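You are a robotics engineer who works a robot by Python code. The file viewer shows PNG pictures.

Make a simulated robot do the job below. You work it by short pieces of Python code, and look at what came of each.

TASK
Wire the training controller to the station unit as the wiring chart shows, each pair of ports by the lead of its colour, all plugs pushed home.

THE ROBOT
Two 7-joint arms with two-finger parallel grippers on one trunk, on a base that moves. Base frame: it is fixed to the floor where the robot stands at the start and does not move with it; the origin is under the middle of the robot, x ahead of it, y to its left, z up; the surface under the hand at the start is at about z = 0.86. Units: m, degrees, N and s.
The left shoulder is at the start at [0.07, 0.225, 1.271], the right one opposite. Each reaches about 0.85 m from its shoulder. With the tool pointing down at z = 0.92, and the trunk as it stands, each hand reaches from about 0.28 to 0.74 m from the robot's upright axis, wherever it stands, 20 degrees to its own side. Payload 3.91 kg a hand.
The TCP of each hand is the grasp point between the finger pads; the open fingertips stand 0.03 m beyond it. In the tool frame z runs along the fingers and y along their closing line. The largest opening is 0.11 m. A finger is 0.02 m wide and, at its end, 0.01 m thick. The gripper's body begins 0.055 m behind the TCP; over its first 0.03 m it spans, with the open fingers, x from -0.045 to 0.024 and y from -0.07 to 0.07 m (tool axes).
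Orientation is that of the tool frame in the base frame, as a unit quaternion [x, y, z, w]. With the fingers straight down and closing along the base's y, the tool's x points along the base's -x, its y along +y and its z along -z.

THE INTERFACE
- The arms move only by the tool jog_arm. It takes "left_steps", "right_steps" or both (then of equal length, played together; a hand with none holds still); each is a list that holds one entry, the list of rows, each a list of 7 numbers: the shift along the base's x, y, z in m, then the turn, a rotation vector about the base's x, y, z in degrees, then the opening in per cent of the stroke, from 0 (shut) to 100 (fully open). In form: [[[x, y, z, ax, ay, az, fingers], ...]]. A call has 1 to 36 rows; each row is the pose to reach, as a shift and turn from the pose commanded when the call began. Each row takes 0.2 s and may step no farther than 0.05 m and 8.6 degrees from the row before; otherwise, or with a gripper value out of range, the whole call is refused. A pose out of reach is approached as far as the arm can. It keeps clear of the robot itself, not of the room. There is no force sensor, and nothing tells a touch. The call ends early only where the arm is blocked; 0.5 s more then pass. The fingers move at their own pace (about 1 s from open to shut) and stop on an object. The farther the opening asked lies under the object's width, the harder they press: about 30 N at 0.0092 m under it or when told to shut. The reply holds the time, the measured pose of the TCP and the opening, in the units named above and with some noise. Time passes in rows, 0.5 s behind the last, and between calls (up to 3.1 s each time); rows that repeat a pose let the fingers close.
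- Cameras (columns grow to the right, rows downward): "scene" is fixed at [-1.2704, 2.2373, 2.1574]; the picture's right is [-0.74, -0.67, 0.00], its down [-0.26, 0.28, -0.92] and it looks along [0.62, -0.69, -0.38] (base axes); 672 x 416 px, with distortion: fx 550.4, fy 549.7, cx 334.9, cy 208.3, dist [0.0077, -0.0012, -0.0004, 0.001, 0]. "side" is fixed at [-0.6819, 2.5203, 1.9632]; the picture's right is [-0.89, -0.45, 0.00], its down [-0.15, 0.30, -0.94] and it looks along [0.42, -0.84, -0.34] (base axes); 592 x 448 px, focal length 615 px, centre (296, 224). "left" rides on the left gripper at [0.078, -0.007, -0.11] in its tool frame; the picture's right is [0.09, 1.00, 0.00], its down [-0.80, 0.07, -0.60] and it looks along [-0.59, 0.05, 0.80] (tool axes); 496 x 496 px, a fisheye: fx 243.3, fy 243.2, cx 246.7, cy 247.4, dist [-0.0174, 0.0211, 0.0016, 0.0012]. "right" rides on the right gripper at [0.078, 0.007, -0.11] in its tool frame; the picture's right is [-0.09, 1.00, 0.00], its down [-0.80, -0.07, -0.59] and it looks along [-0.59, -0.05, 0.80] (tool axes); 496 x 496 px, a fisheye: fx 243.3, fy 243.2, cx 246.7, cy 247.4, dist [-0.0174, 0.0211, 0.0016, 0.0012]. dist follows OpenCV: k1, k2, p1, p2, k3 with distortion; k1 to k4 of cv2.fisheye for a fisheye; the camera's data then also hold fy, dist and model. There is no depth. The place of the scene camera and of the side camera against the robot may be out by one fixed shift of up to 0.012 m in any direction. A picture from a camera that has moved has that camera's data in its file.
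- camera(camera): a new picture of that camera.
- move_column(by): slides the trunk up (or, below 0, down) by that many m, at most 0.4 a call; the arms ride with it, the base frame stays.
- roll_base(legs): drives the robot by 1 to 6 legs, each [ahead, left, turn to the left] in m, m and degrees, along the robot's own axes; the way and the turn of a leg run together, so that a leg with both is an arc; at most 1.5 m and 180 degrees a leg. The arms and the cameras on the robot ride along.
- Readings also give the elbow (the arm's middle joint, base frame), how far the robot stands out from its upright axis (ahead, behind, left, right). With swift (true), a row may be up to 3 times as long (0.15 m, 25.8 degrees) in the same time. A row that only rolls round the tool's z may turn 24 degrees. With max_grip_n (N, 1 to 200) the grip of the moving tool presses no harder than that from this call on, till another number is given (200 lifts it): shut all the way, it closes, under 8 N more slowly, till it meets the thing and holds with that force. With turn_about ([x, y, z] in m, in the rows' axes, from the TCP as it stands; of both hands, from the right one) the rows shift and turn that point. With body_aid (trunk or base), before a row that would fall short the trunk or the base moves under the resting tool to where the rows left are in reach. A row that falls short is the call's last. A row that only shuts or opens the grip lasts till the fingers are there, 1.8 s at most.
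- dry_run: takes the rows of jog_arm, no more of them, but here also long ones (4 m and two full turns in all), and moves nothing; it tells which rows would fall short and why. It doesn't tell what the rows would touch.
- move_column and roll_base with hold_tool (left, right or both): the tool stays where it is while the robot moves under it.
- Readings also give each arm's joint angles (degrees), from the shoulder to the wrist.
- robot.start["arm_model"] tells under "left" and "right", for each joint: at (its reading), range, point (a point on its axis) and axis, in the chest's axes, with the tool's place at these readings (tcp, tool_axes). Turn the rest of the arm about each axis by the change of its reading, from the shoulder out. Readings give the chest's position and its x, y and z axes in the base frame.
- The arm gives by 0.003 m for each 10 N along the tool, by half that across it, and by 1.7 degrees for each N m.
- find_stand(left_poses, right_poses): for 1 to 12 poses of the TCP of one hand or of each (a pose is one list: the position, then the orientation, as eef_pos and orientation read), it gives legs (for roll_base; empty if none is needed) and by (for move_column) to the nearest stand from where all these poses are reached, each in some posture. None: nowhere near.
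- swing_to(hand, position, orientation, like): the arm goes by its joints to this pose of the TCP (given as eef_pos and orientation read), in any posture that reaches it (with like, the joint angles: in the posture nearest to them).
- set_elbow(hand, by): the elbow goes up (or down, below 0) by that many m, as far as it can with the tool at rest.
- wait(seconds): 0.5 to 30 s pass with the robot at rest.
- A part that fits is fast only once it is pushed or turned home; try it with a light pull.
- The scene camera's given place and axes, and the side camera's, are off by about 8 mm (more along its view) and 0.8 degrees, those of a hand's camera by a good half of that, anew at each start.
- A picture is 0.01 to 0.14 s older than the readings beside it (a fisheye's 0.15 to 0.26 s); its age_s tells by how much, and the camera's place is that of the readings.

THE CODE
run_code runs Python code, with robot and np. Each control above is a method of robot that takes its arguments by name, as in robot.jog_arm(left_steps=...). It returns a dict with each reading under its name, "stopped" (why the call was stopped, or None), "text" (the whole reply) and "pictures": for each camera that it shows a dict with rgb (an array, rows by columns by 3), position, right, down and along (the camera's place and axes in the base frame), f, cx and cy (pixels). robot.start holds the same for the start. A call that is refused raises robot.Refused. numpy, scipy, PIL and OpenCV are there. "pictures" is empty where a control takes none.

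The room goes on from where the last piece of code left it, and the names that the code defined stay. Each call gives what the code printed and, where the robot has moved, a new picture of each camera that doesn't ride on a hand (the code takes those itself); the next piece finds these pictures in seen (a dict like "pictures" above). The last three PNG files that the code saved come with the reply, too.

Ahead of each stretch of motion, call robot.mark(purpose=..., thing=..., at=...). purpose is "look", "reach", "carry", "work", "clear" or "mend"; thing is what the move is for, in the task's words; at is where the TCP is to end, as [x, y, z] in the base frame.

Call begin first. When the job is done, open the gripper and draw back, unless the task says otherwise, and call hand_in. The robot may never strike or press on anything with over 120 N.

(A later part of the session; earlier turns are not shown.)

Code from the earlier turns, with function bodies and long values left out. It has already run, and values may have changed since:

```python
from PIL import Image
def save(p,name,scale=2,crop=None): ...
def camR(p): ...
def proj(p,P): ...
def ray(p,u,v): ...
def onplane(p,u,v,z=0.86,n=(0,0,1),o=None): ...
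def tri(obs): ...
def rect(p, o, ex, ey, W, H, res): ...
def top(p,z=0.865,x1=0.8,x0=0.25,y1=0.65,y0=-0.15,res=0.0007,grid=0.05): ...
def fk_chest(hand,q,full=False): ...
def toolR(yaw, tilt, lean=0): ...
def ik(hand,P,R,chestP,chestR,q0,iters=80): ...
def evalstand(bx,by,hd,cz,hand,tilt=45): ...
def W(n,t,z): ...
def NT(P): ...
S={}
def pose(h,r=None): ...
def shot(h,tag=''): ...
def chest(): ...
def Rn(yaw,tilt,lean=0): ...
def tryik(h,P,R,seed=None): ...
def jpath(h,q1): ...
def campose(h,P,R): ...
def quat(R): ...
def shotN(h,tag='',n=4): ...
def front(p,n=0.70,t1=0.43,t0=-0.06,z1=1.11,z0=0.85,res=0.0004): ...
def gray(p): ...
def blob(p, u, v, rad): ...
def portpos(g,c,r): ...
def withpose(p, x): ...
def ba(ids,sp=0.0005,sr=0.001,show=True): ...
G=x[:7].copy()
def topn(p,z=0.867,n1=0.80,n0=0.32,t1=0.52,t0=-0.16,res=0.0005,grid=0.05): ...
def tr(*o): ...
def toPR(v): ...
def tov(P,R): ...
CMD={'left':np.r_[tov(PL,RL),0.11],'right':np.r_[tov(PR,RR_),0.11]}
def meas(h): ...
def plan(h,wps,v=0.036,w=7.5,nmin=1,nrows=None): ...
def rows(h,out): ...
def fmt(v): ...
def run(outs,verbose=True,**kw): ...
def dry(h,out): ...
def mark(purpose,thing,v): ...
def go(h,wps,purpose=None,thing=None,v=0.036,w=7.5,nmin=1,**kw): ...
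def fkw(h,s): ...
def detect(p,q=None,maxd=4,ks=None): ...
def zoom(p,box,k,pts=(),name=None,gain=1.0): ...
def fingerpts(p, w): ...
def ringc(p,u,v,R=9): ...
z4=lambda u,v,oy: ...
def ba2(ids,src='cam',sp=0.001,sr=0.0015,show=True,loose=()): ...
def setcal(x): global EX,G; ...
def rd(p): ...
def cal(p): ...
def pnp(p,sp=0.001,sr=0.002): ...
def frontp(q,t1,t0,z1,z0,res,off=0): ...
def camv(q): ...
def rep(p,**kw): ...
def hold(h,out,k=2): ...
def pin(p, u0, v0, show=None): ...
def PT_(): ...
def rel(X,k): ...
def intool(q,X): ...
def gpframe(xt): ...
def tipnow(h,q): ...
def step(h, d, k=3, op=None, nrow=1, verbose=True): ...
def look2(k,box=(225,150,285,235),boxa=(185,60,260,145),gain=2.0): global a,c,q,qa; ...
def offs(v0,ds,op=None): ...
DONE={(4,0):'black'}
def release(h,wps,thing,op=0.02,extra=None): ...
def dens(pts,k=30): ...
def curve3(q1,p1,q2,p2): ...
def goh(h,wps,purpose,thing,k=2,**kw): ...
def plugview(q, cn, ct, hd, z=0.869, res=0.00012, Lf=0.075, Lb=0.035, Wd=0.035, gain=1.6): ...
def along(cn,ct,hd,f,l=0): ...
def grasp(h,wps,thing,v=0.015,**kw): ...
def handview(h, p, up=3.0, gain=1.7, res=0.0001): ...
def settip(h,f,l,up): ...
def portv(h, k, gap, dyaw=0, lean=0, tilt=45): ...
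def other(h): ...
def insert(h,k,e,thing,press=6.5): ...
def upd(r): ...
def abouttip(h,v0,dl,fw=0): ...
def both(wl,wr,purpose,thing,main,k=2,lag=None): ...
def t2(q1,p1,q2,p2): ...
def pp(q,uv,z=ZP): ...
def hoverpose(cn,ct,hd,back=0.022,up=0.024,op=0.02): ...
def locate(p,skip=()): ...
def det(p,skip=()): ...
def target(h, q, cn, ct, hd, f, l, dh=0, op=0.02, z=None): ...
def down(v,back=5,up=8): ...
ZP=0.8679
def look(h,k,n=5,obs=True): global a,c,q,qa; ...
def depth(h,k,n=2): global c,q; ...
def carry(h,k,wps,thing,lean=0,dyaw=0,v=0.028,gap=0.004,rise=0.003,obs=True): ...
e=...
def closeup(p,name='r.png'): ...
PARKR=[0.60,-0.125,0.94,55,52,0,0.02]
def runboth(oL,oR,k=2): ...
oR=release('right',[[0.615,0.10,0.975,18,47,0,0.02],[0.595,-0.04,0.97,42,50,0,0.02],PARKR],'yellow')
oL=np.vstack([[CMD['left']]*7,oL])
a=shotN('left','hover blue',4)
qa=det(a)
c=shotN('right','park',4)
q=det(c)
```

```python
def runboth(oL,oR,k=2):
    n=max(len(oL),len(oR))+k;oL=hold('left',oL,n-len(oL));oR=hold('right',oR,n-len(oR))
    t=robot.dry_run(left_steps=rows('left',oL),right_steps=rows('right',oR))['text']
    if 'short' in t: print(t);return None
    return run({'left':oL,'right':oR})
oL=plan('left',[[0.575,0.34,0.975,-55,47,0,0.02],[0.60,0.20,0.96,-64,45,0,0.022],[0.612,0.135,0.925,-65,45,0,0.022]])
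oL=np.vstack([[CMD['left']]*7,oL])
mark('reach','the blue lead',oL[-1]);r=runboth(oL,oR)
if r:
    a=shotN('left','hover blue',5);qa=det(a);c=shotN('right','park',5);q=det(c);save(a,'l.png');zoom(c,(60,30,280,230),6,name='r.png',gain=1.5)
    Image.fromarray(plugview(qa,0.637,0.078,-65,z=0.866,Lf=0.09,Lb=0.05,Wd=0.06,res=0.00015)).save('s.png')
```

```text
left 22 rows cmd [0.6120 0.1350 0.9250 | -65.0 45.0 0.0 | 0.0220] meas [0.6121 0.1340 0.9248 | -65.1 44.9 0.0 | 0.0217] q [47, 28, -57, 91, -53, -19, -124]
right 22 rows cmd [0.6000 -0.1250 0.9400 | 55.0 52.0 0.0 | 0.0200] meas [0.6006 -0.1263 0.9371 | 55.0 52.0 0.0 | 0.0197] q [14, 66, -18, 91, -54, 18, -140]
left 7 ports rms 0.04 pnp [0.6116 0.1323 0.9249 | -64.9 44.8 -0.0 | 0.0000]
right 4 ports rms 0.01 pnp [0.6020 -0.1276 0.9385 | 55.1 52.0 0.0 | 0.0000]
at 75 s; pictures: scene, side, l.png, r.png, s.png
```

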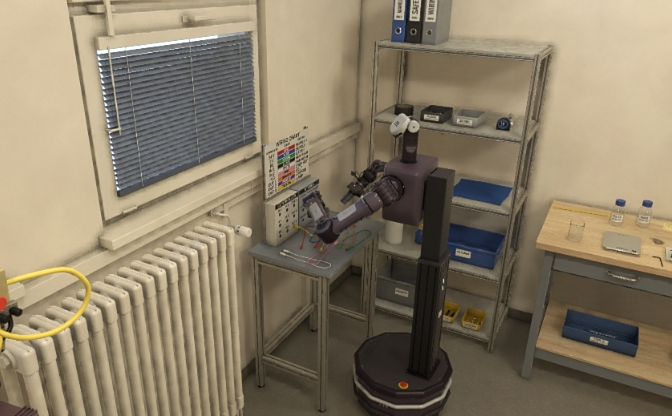

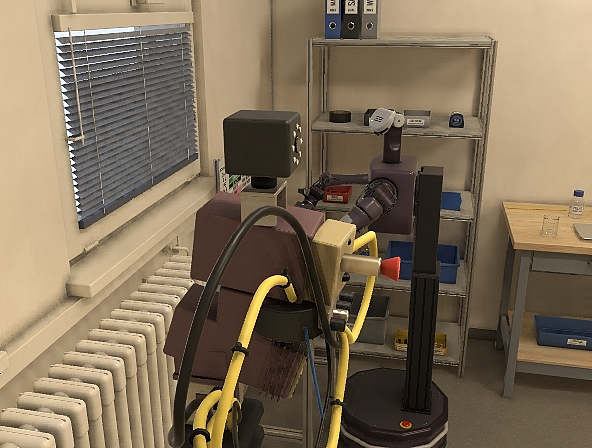

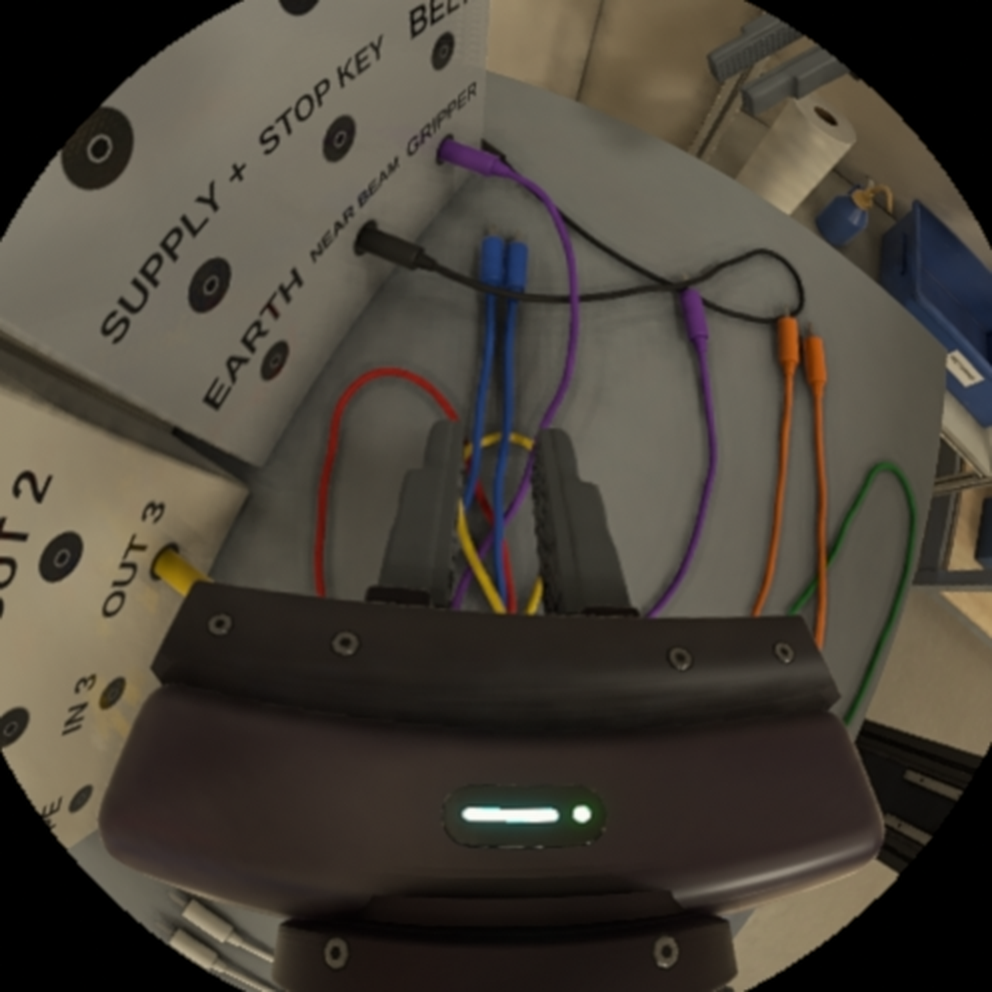

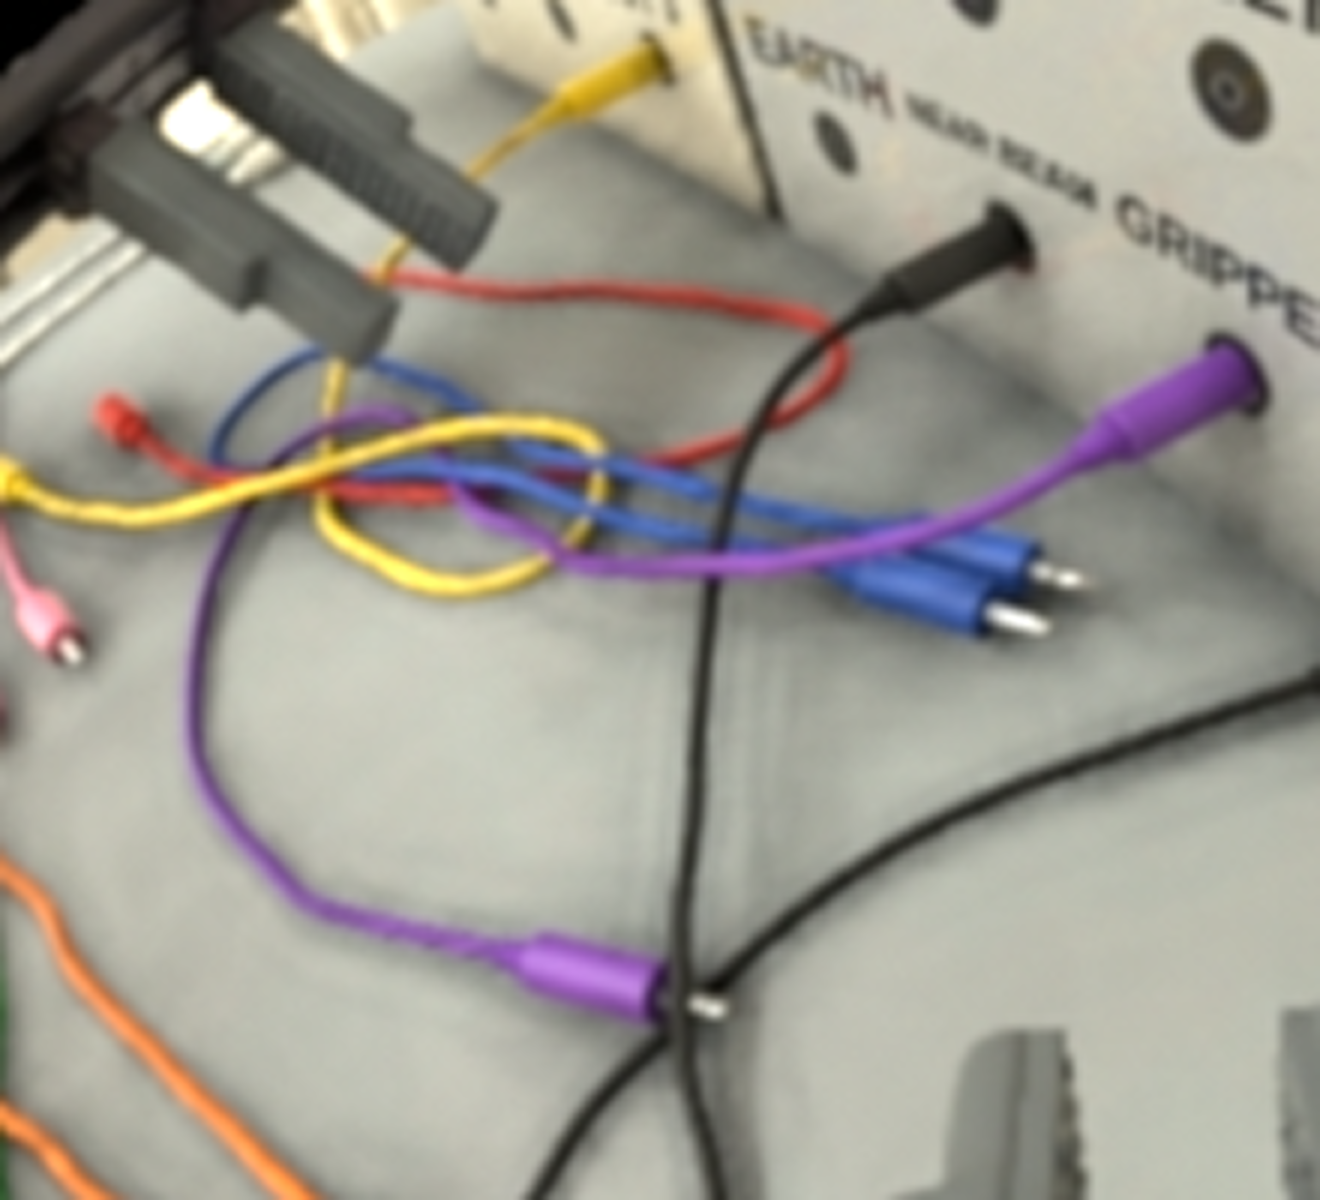

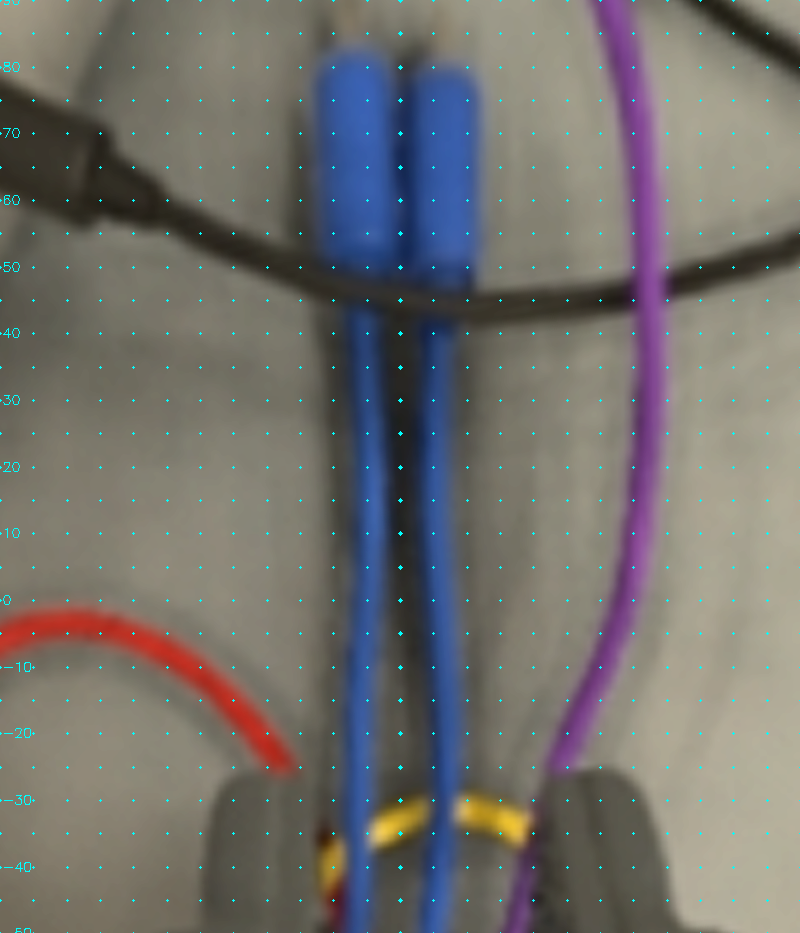

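```python
z6=lambda pts:[(2*(60+u/6),2*(30+v/6)) for u,v in pts]
def curve3(q1,p1,q2,p2):
    D=dens(p2,20);res=[]
    for u,v in p1:
        best=min(((np.abs(e).max(),X) for X,e in (tri([(q1,u/2-.25,v/2-.25),(q2,*w)]) for w in D)),key=lambda t:t[0]); print(np.round(NT(best[1]),4),best[0]);res.append(NT(best[1]))
    return np.array(res)
print('near');curve3(qa,[(500,500),(502,470),(505,440),(508,410),(509,380),(509,350)],q,z6([(440,470),(520,490),(600,517),(680,535),(760,552),(830,572)]))
print('far');curve3(qa,[(476,465),(479,440),(483,410),(487,380),(489,350)],q,z6([(520,445),(620,470),(700,487),(780,508),(860,525)]))
print('purple');curve3(qa,[(520,490),(548,420),(570,370),(575,300),(565,230)],q,z6([(470,510),(570,560),(650,571),(760,565),(880,540),(1000,495),(1100,445)]));0
```

```text
near
[0.6059 0.1316 0.8714] 0.1
[0.6114 0.1193 0.8703] 0.2
[0.617 0.106 0.868] 0.2
[0.6227 0.0925 0.8674] 0.2
[0.6295 0.0789 0.8669] 0.2
[0.6372 0.0647 0.8662] 0.2
far
[0.6224 0.1233 0.8716] 0.2
[0.627  0.1126 0.871 ] 0.2
[0.6322 0.0995 0.8713] 0.2
[0.6378 0.0861 0.8719] 0.2
[0.6446 0.0718 0.871 ] 0.2
purple
[0.6001 0.1229 0.8685] 0.2
[0.6045 0.0899 0.8747] 0.2
[0.6068 0.0676 0.8848] 0.2
[0.6202 0.0378 0.8918] 0.2
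[0.6405 0.0099 0.901 ] 0.2
at 75 s; pictures: none, as the robot has not moved
```

```python
P_,R_=toPR(camv(qa))
for nm,uv,y in(('far inner bottom',(456,271),-0.011),('far inner front',(496,208),-0.011),('near outer bottom',(357,362),0.021),('near outer front',(385,313),0.021)):
    (u,v),=z6([uv]);X=onplane(q,u/2-.25,v/2-.25,n=R_[:,1],o=P_+y*R_[:,1]);print(nm,gpframe(R_.T@(X-P_)))
print('table by panel foot',[np.round(onplane(qa,u/2-.25,v/2-.25,n=PT_()[0],o=portpos(G,0,0)+0.0003*PT_()[0])[2],4) for u,v in((256,468),(248,488))])
zoom(c,(95,45,165,100),18,name='r.png',gain=1.7);zoom(a,(100,170,200,270),10,name='l.png',gain=1.9);0
```

```text
far inner bottom [ 2.44 11.   -1.14]
far inner front [24.42 11.   17.11]
near outer bottom [  2.85 -21.     0.52]
near outer front [ 21.69 -21.    15.49]
table by panel foot [np.float64(0.8686), np.float64(0.8657)]
at 75 s; pictures: r.png, l.png
```

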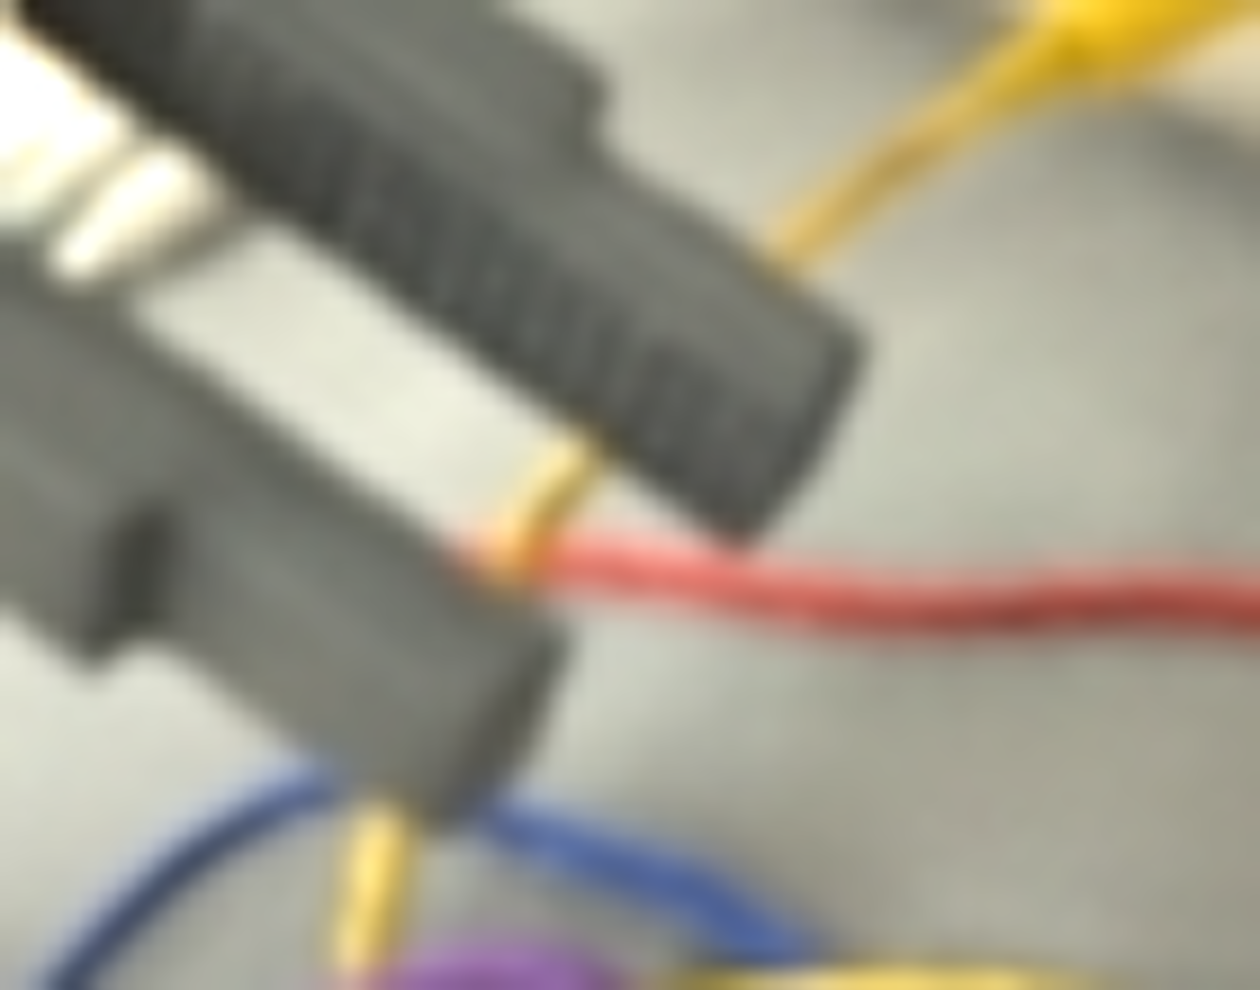

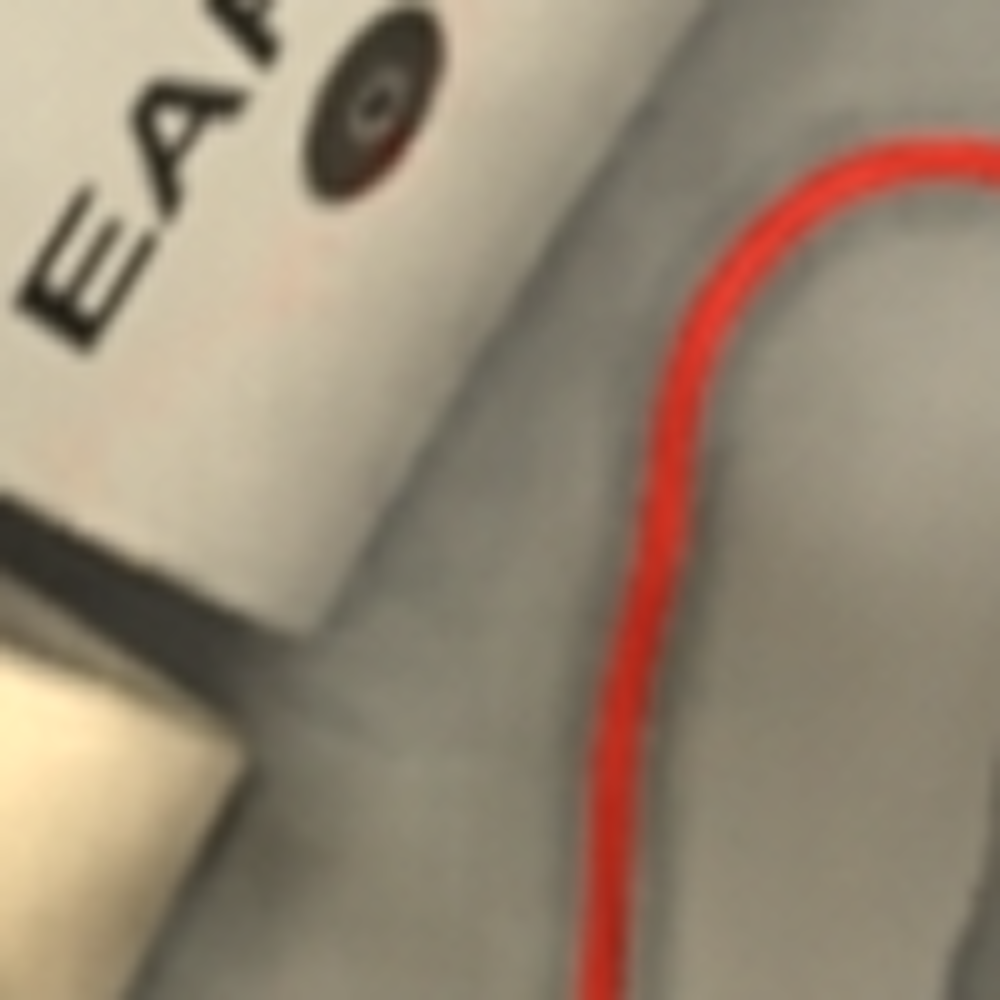

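```python
b_=camv(qa)-CMD['left'];print(b_)
n_,t_=0.6405-0.5*b_[0],0.0805-0.5*b_[1]
out=plan('left',[[n_-0.006,t_+0.012,0.889,-65,45,0,0.0105],[n_,t_,0.870,-65,45,0,0.0105]],v=0.018,nmin=5)
mark('reach','the blue lead',out[-1]);run({'left':hold('left',out,2)})
a=shotN('left','at blue',4);qa=det(a);c=shotN('right','park',4);q=det(c)
Image.fromarray(handview('left',a,1.0)).save('l.png');zoom(c,(120,70,240,160),10,name='r.png',gain=1.6);0
```

```text
[-4.27365907e-04 -2.69445110e-03 -1.06053913e-04  1.31411150e-01
 -1.67328792e-01 -3.48452524e-03 -2.20000000e-02]
left 9 rows cmd [0.6407 0.0818 0.8700 | -65.0 45.0 0.0 | 0.0105] meas [0.6407 0.0806 0.8712 | -65.0 44.8 0.3 | 0.0109] q [49, 16, -63, 72, -44, -18, -132]
left 2 ports rms 0.01 pnp [0.6418 0.0800 0.8710 | -65.1 44.8 0.3 | 0.0000]
right 4 ports rms 0.08 pnp [0.6024 -0.1264 0.9379 | 55.1 52.1 0.1 | 0.0000]
at 77 s; pictures: scene, side, l.png, r.png
```

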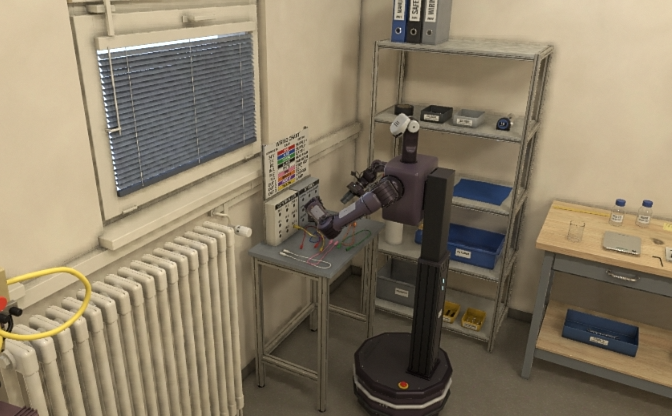

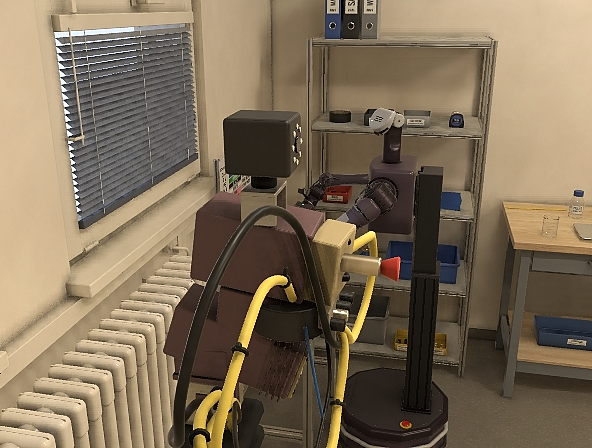

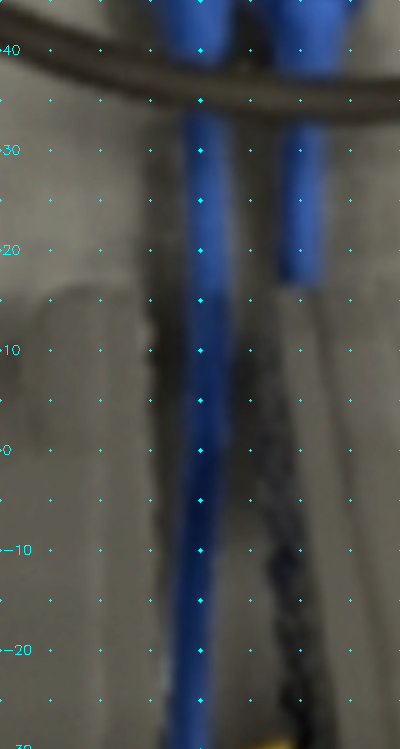

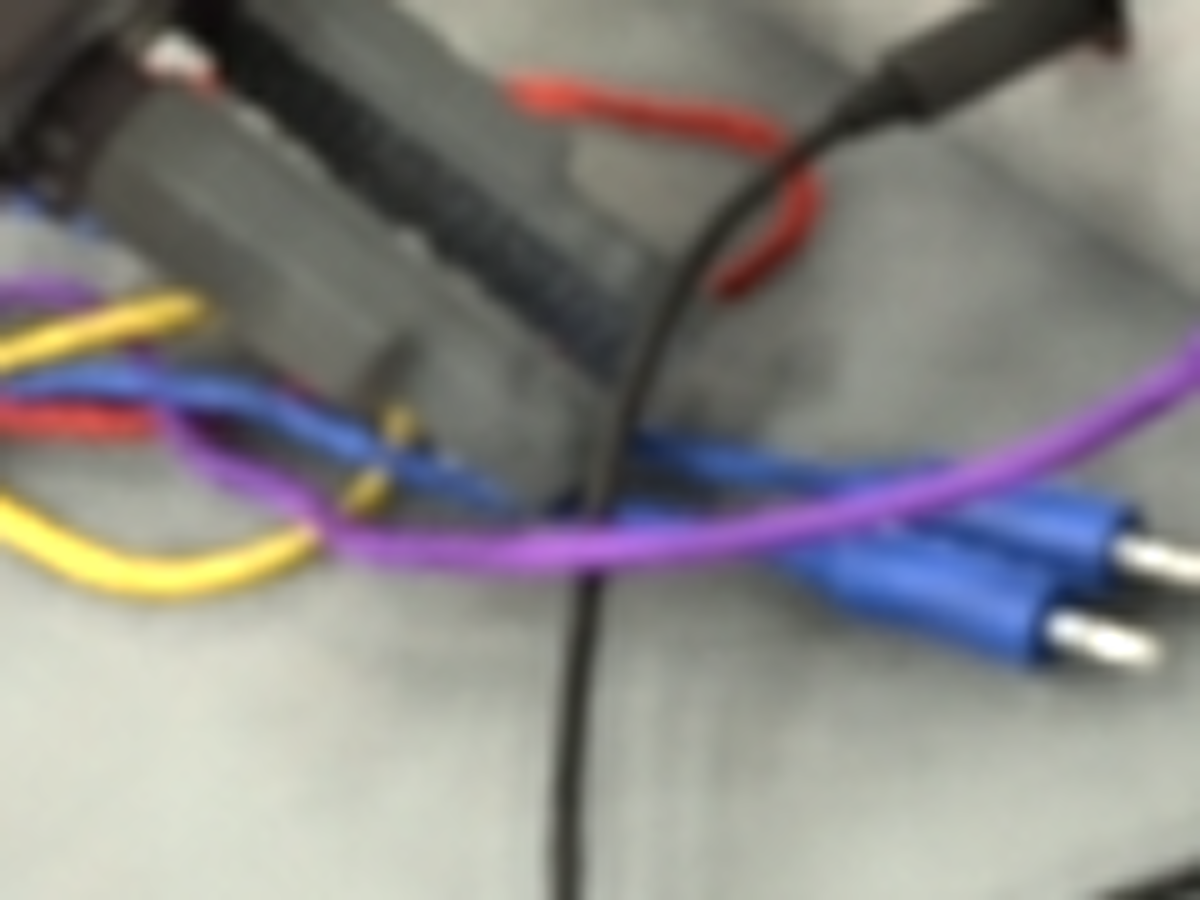

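```python
v=CMD['left'].copy();v[6]=0.0008;mark('reach','the blue lead',v);run({'left':np.array([v])})
w_=0.0008
if 0.0015<S['left_grip_width']<0.005:
    goh('left',[[0.634,0.097,0.888,-65,45,0,w_],[0.617,0.128,0.915,-68,45,0,w_],[0.603,0.135,0.945,-75,45,0,w_]],'carry','the blue lead out from under the black lead',k=1,v=0.022)
a=shotN('left','blue up',3);qa=det(a);c=shotN('right','park',4);q=det(c)
save(a,'l.png');zoom(c,(60,0,280,220),5,name='r.png',gain=1.5);0
```

```text
left 1 rows cmd [0.6407 0.0818 0.8700 | -65.0 45.0 0.0 | 0.0008] meas [0.6406 0.0809 0.8713 | -65.0 44.6 0.4 | 0.0021] q [49, 16, -63, 73, -45, -18, -132]
left 8 rows cmd [0.6030 0.1350 0.9450 | -75.0 45.0 0.0 | 0.0008] meas [0.6040 0.1343 0.9476 | -74.9 44.5 -0.1 | 0.0021] q [52, 27, -56, 88, -61, -11, -128]
left 8 ports rms 0.07 pnp [0.6038 0.1344 0.9474 | -74.9 44.6 -0.2 | 0.0000]
right 5 ports rms 0.03 pnp [0.6021 -0.1267 0.9383 | 55.1 52.0 0.1 | 0.0000]
at 80 s; pictures: scene, side, l.png, r.png
```

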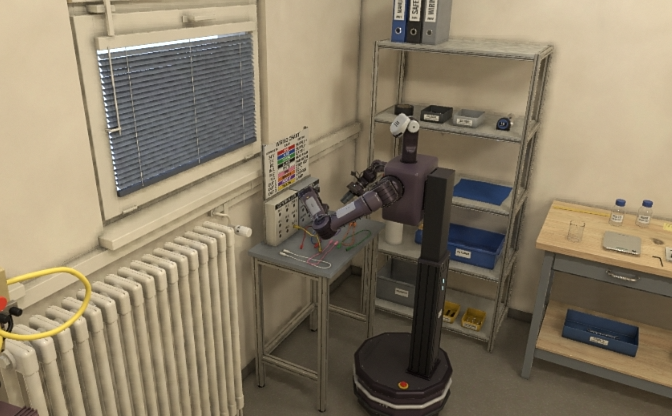

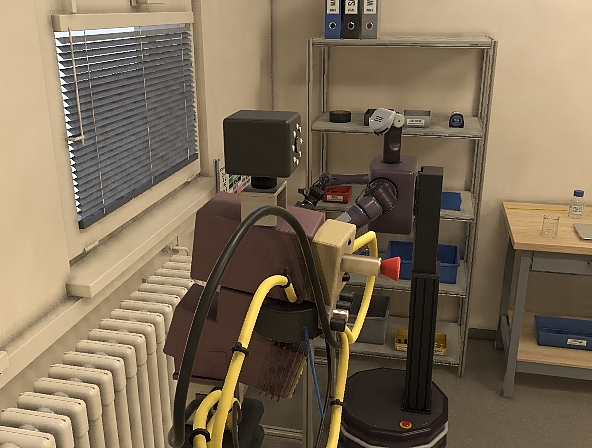

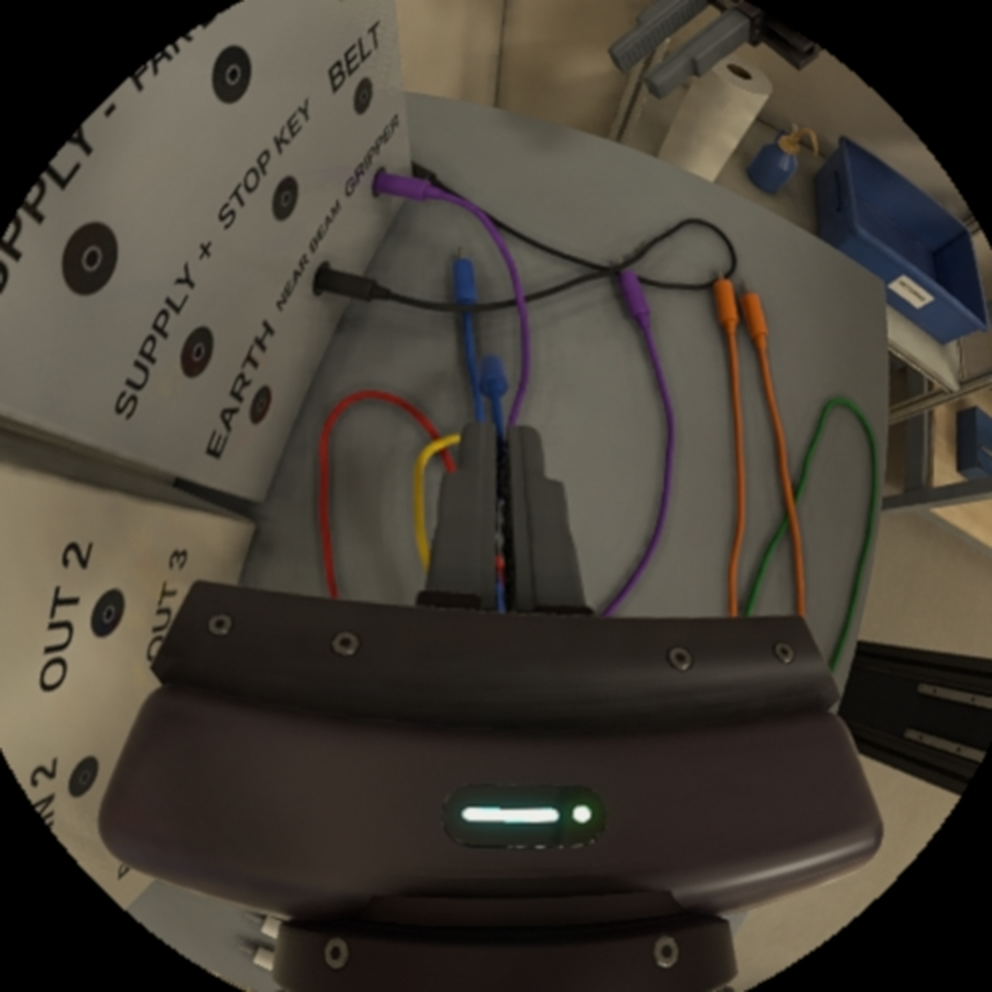

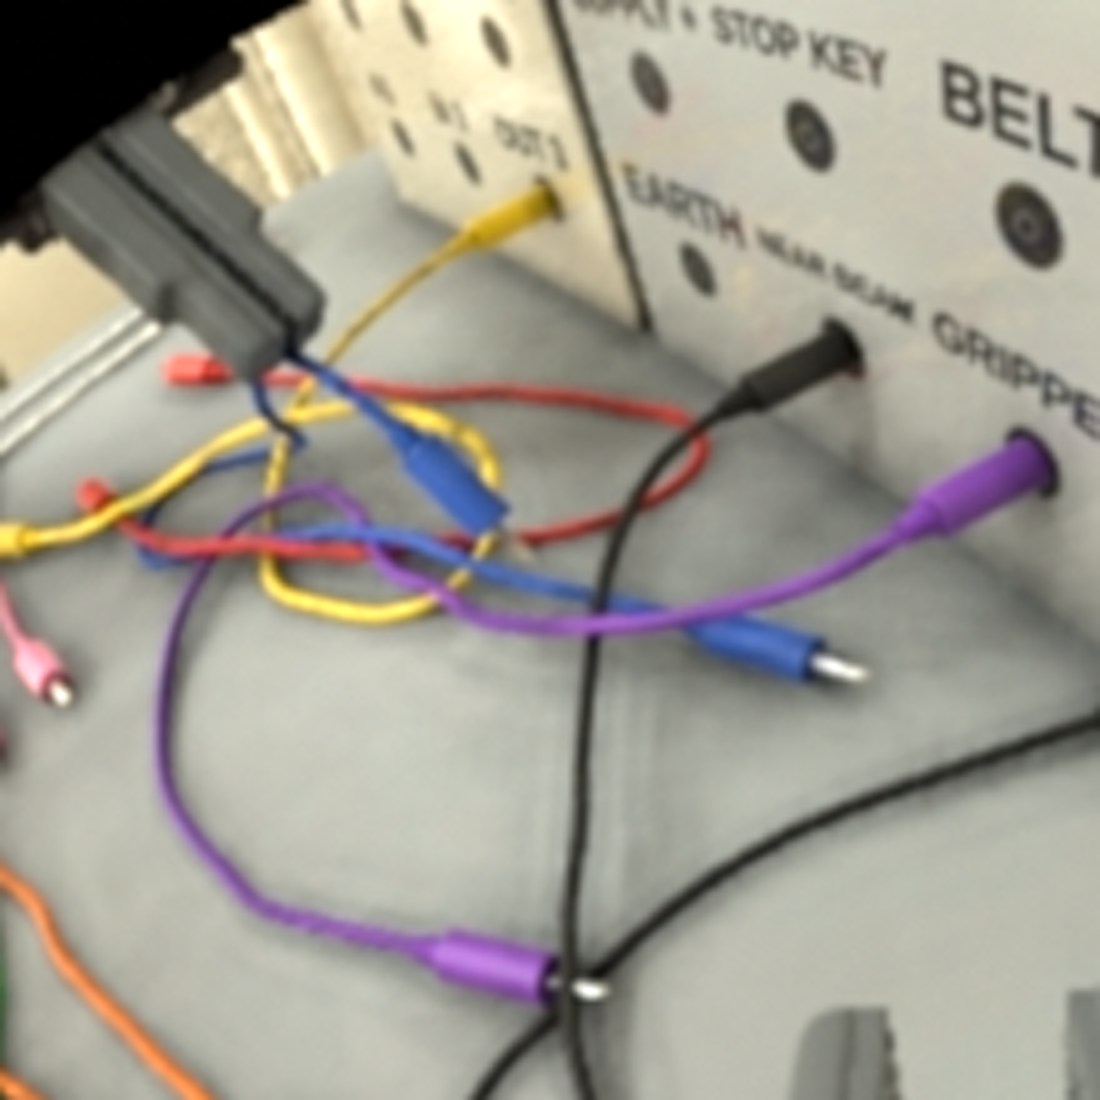

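```python
goh('left',[[0.555,0.135,0.95,-88,45,0,w_],[0.516,0.135,0.935,-97,45,0,w_],[0.518,0.148,0.875,-98,45,0,w_]],'carry','the blue lead out from under the black lead',k=2,v=0.028)
a=shotN('left','blue down',3);qa=det(a);c=shotN('right','park',4);q=det(c)
save(a,'l.png');zoom(c,(30,20,280,260),5,name='r.png',gain=1.5);0
```

```text
left 10 rows cmd [0.5180 0.1480 0.8750 | -98.0 45.0 0.0 | 0.0008] meas [0.5186 0.1473 0.8764 | -98.0 44.7 0.1 | 0.0021] q [48, 30, -63, 87, -63, 1, -148]
left 0 ports rms 0.00 pnp [0.5187 0.1474 0.8764 | -98.1 44.7 0.1 | 0.0000]
right 5 ports rms 0.02 pnp [0.6021 -0.1267 0.9381 | 55.1 52.0 0.1 | 0.0000]
at 83 s; pictures: scene, side, l.png, r.png
```

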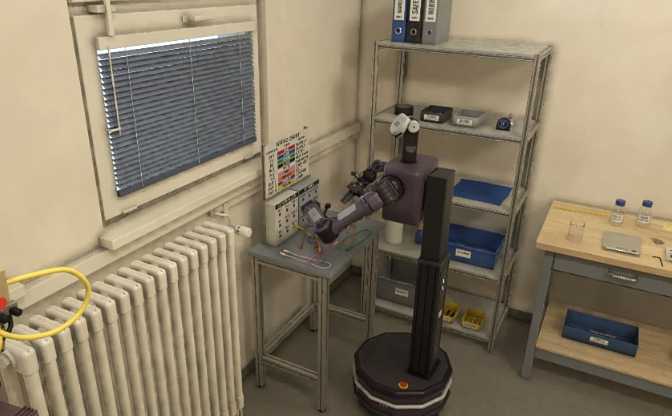

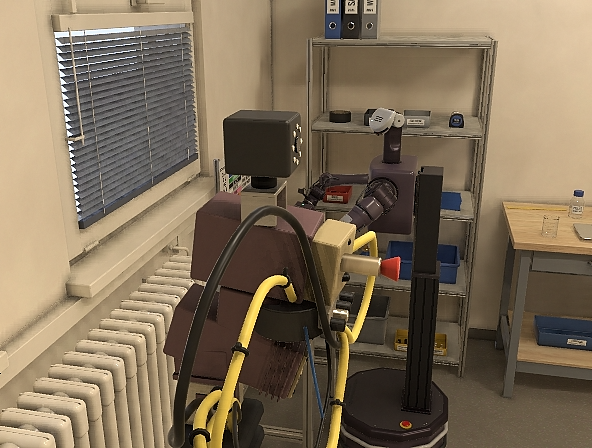

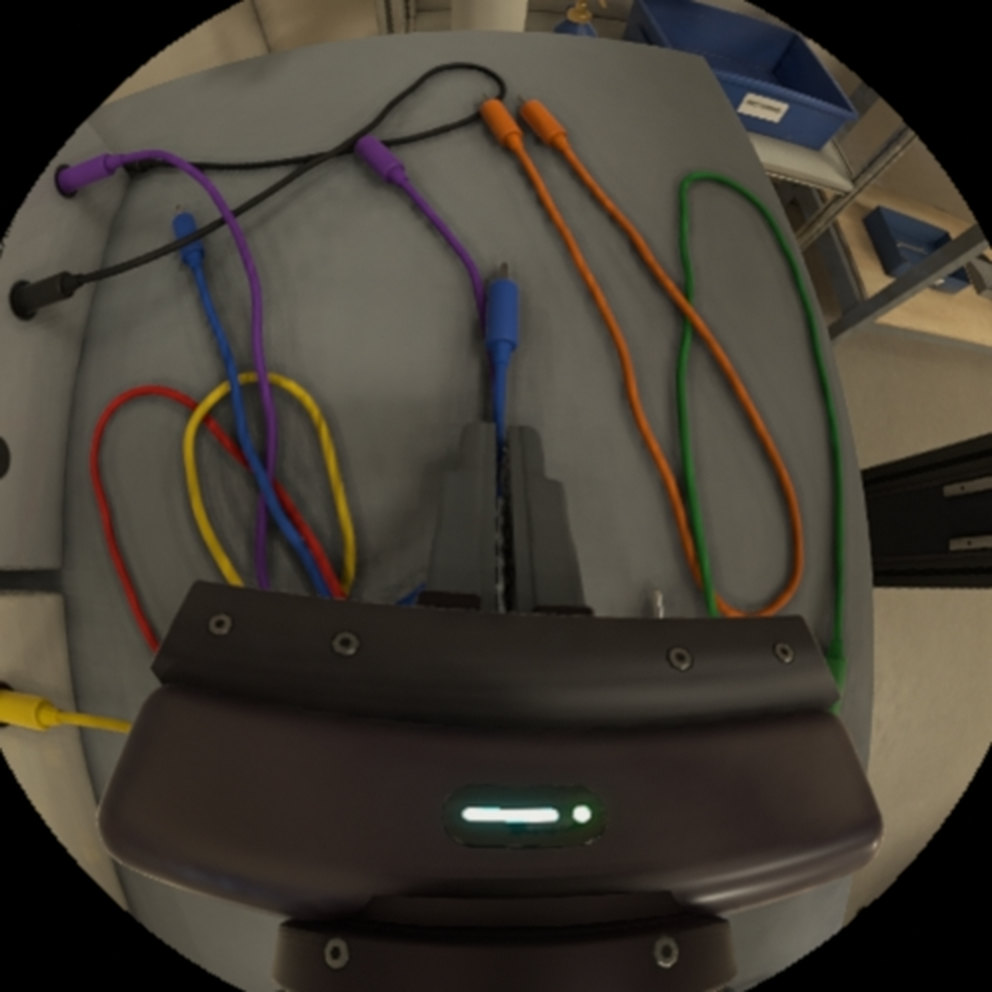

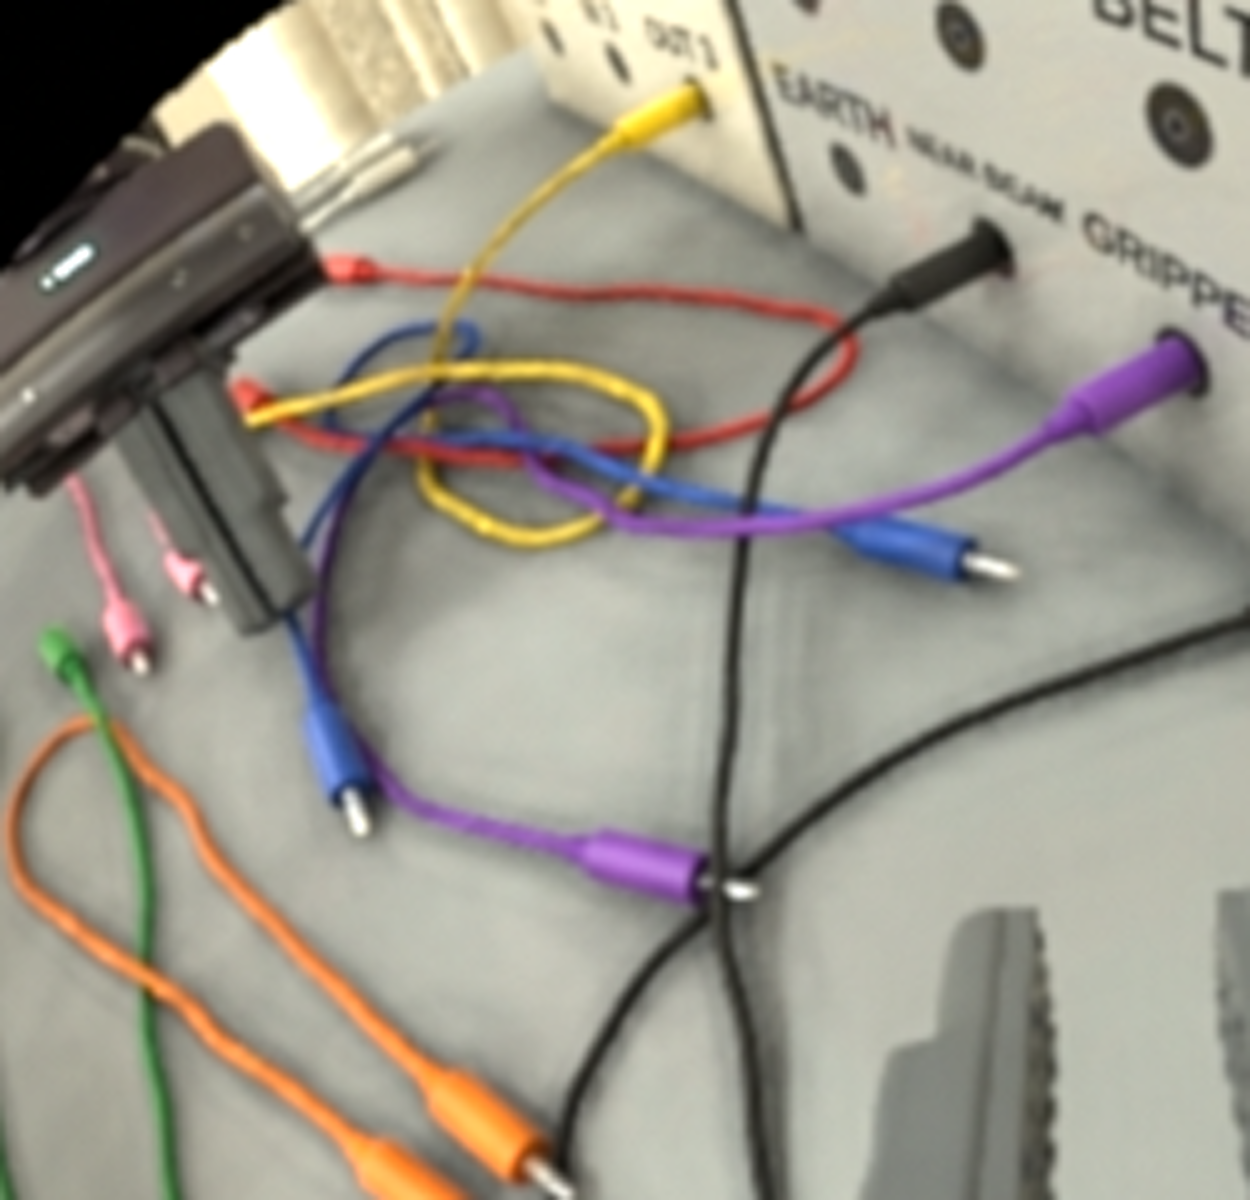

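```python
Image.fromarray(topn(qa,z=0.866,t1=0.22,t0=-0.1,n1=0.72,n0=0.42,res=0.0003,grid=0.02)).save('s.png')
goh('left',[[0.508,0.147,0.905,-99,45,0,w_],[0.494,0.146,0.905,-99,45,0,w_],[0.496,0.148,0.875,-97,45,0,w_]],'carry','the blue lead out from under the black lead',k=1,v=0.018)
a=shotN('left','blue down',3);qa=det(a)
Image.fromarray(topn(qa,z=0.866,t1=0.22,t0=-0.1,n1=0.72,n0=0.42,res=0.0003,grid=0.02)).save('l.png')
```

```text
left 7 rows cmd [0.4960 0.1480 0.8750 | -97.0 45.0 0.0 | 0.0008] meas [0.4969 0.1454 0.8752 | -97.1 44.9 0.1 | 0.0023] q [45, 32, -62, 93, -62, -1, -146]
left 0 ports rms 0.00 pnp [0.4970 0.1454 0.8752 | -97.1 44.9 0.0 | 0.0000]
at 84 s; pictures: scene, side, s.png, l.png
```

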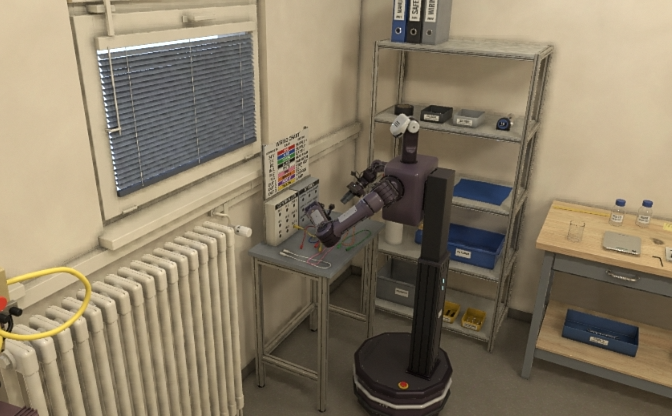

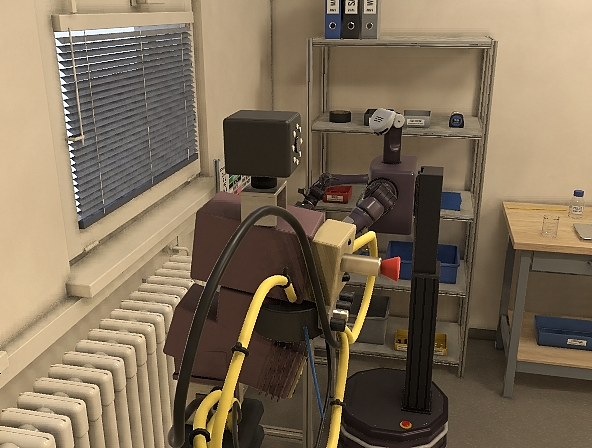

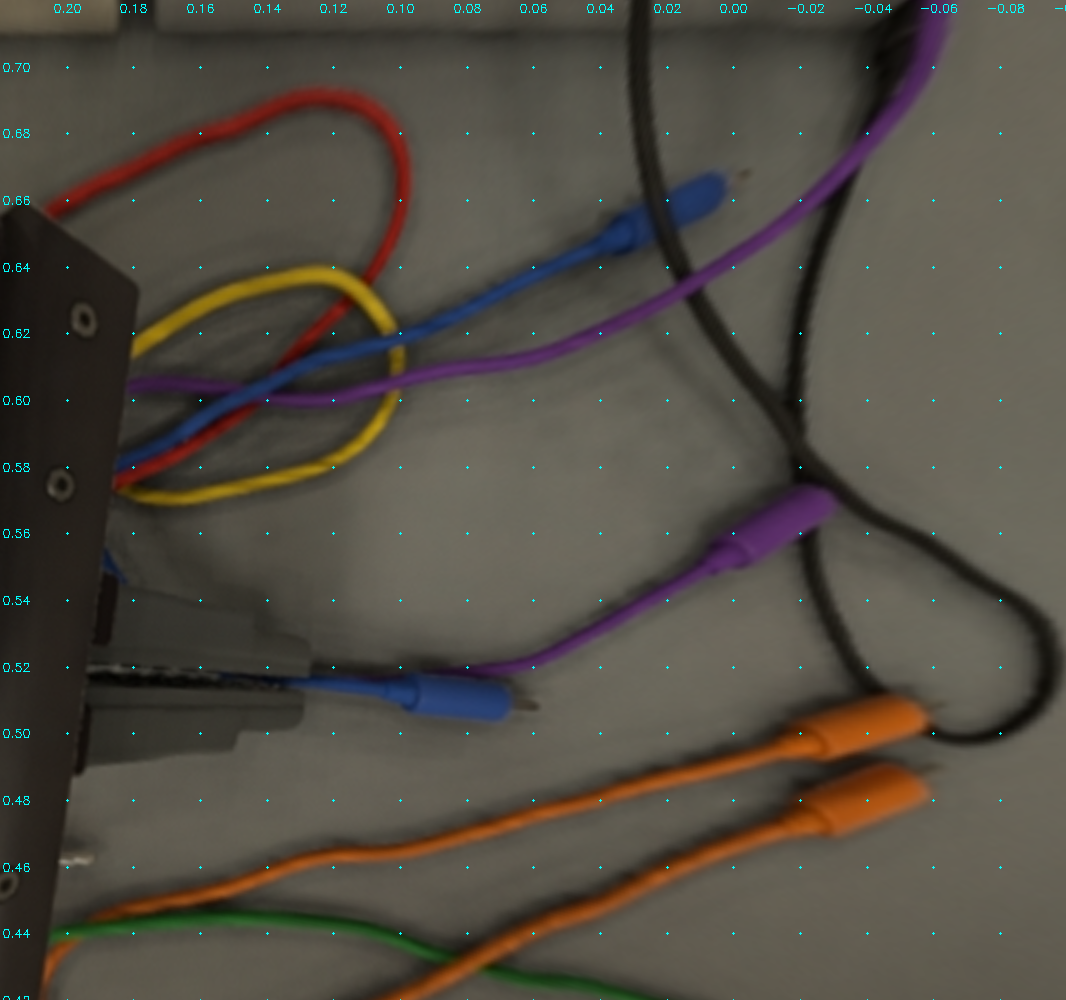

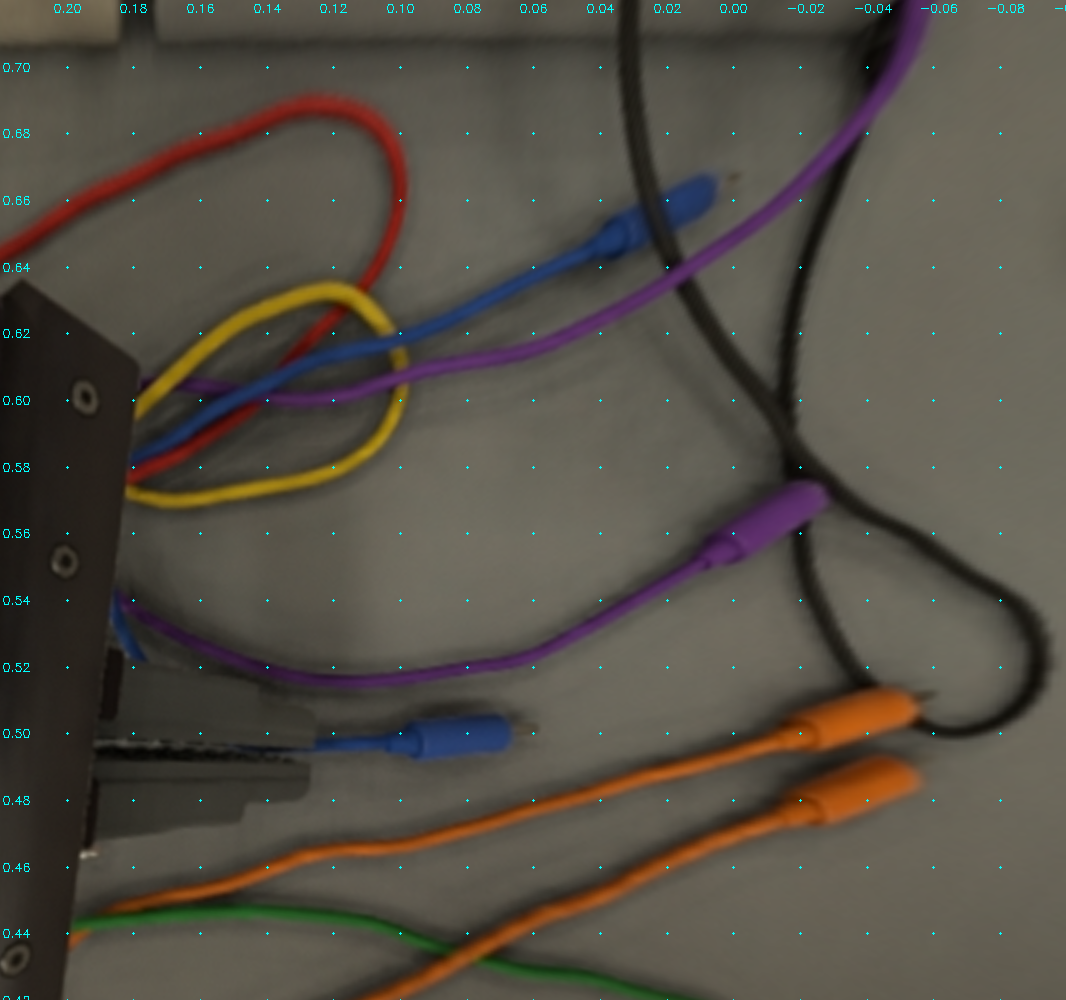

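```python
def letgo(h,wps,op=0.014,pre=()):
    c0=CMD[h].copy();v=(np.array(pre[-1]) if len(pre) else c0).copy();v[6]=op;CMD[h]=v
    n1,t1=along(v[0],v[1],v[3],-6)
    o=plan(h,[[n1,t1,v[2]+0.03,v[3],v[4],v[5],op]]+wps);CMD[h]=c0
    return np.vstack([*pre,v,v,v,o])
o=letgo('left',[[0.56,0.135,0.935,-82,45,0,0.013],[0.617,0.105,0.905,-66,45,0,0.012]],pre=[CMD['left']+[-0.005,0,-0.002,-2,0,0,0]])
mark('reach','the blue lead',o[-1]);run({'left':hold('left',o,2)})
a=shotN('left','hover blueB',4);qa=det(a);save(a,'l.png')
Image.fromarray(plugview(qa,0.631,0.075,-66,z=0.866,Lf=0.07,Lb=0.04,Wd=0.04,res=0.00015)).save('s.png')
```

```text
left 14 rows cmd [0.6170 0.1050 0.9050 | -66.0 45.0 0.0 | 0.0120] meas [0.6166 0.1033 0.9056 | -66.0 44.6 -0.0 | 0.0122] q [48, 22, -59, 84, -51, -20, -127]
left 5 ports rms 0.05 pnp [0.6167 0.1033 0.9063 | -66.2 44.7 0.1 | 0.0000]
at 87 s; pictures: scene, side, l.png, s.png
```

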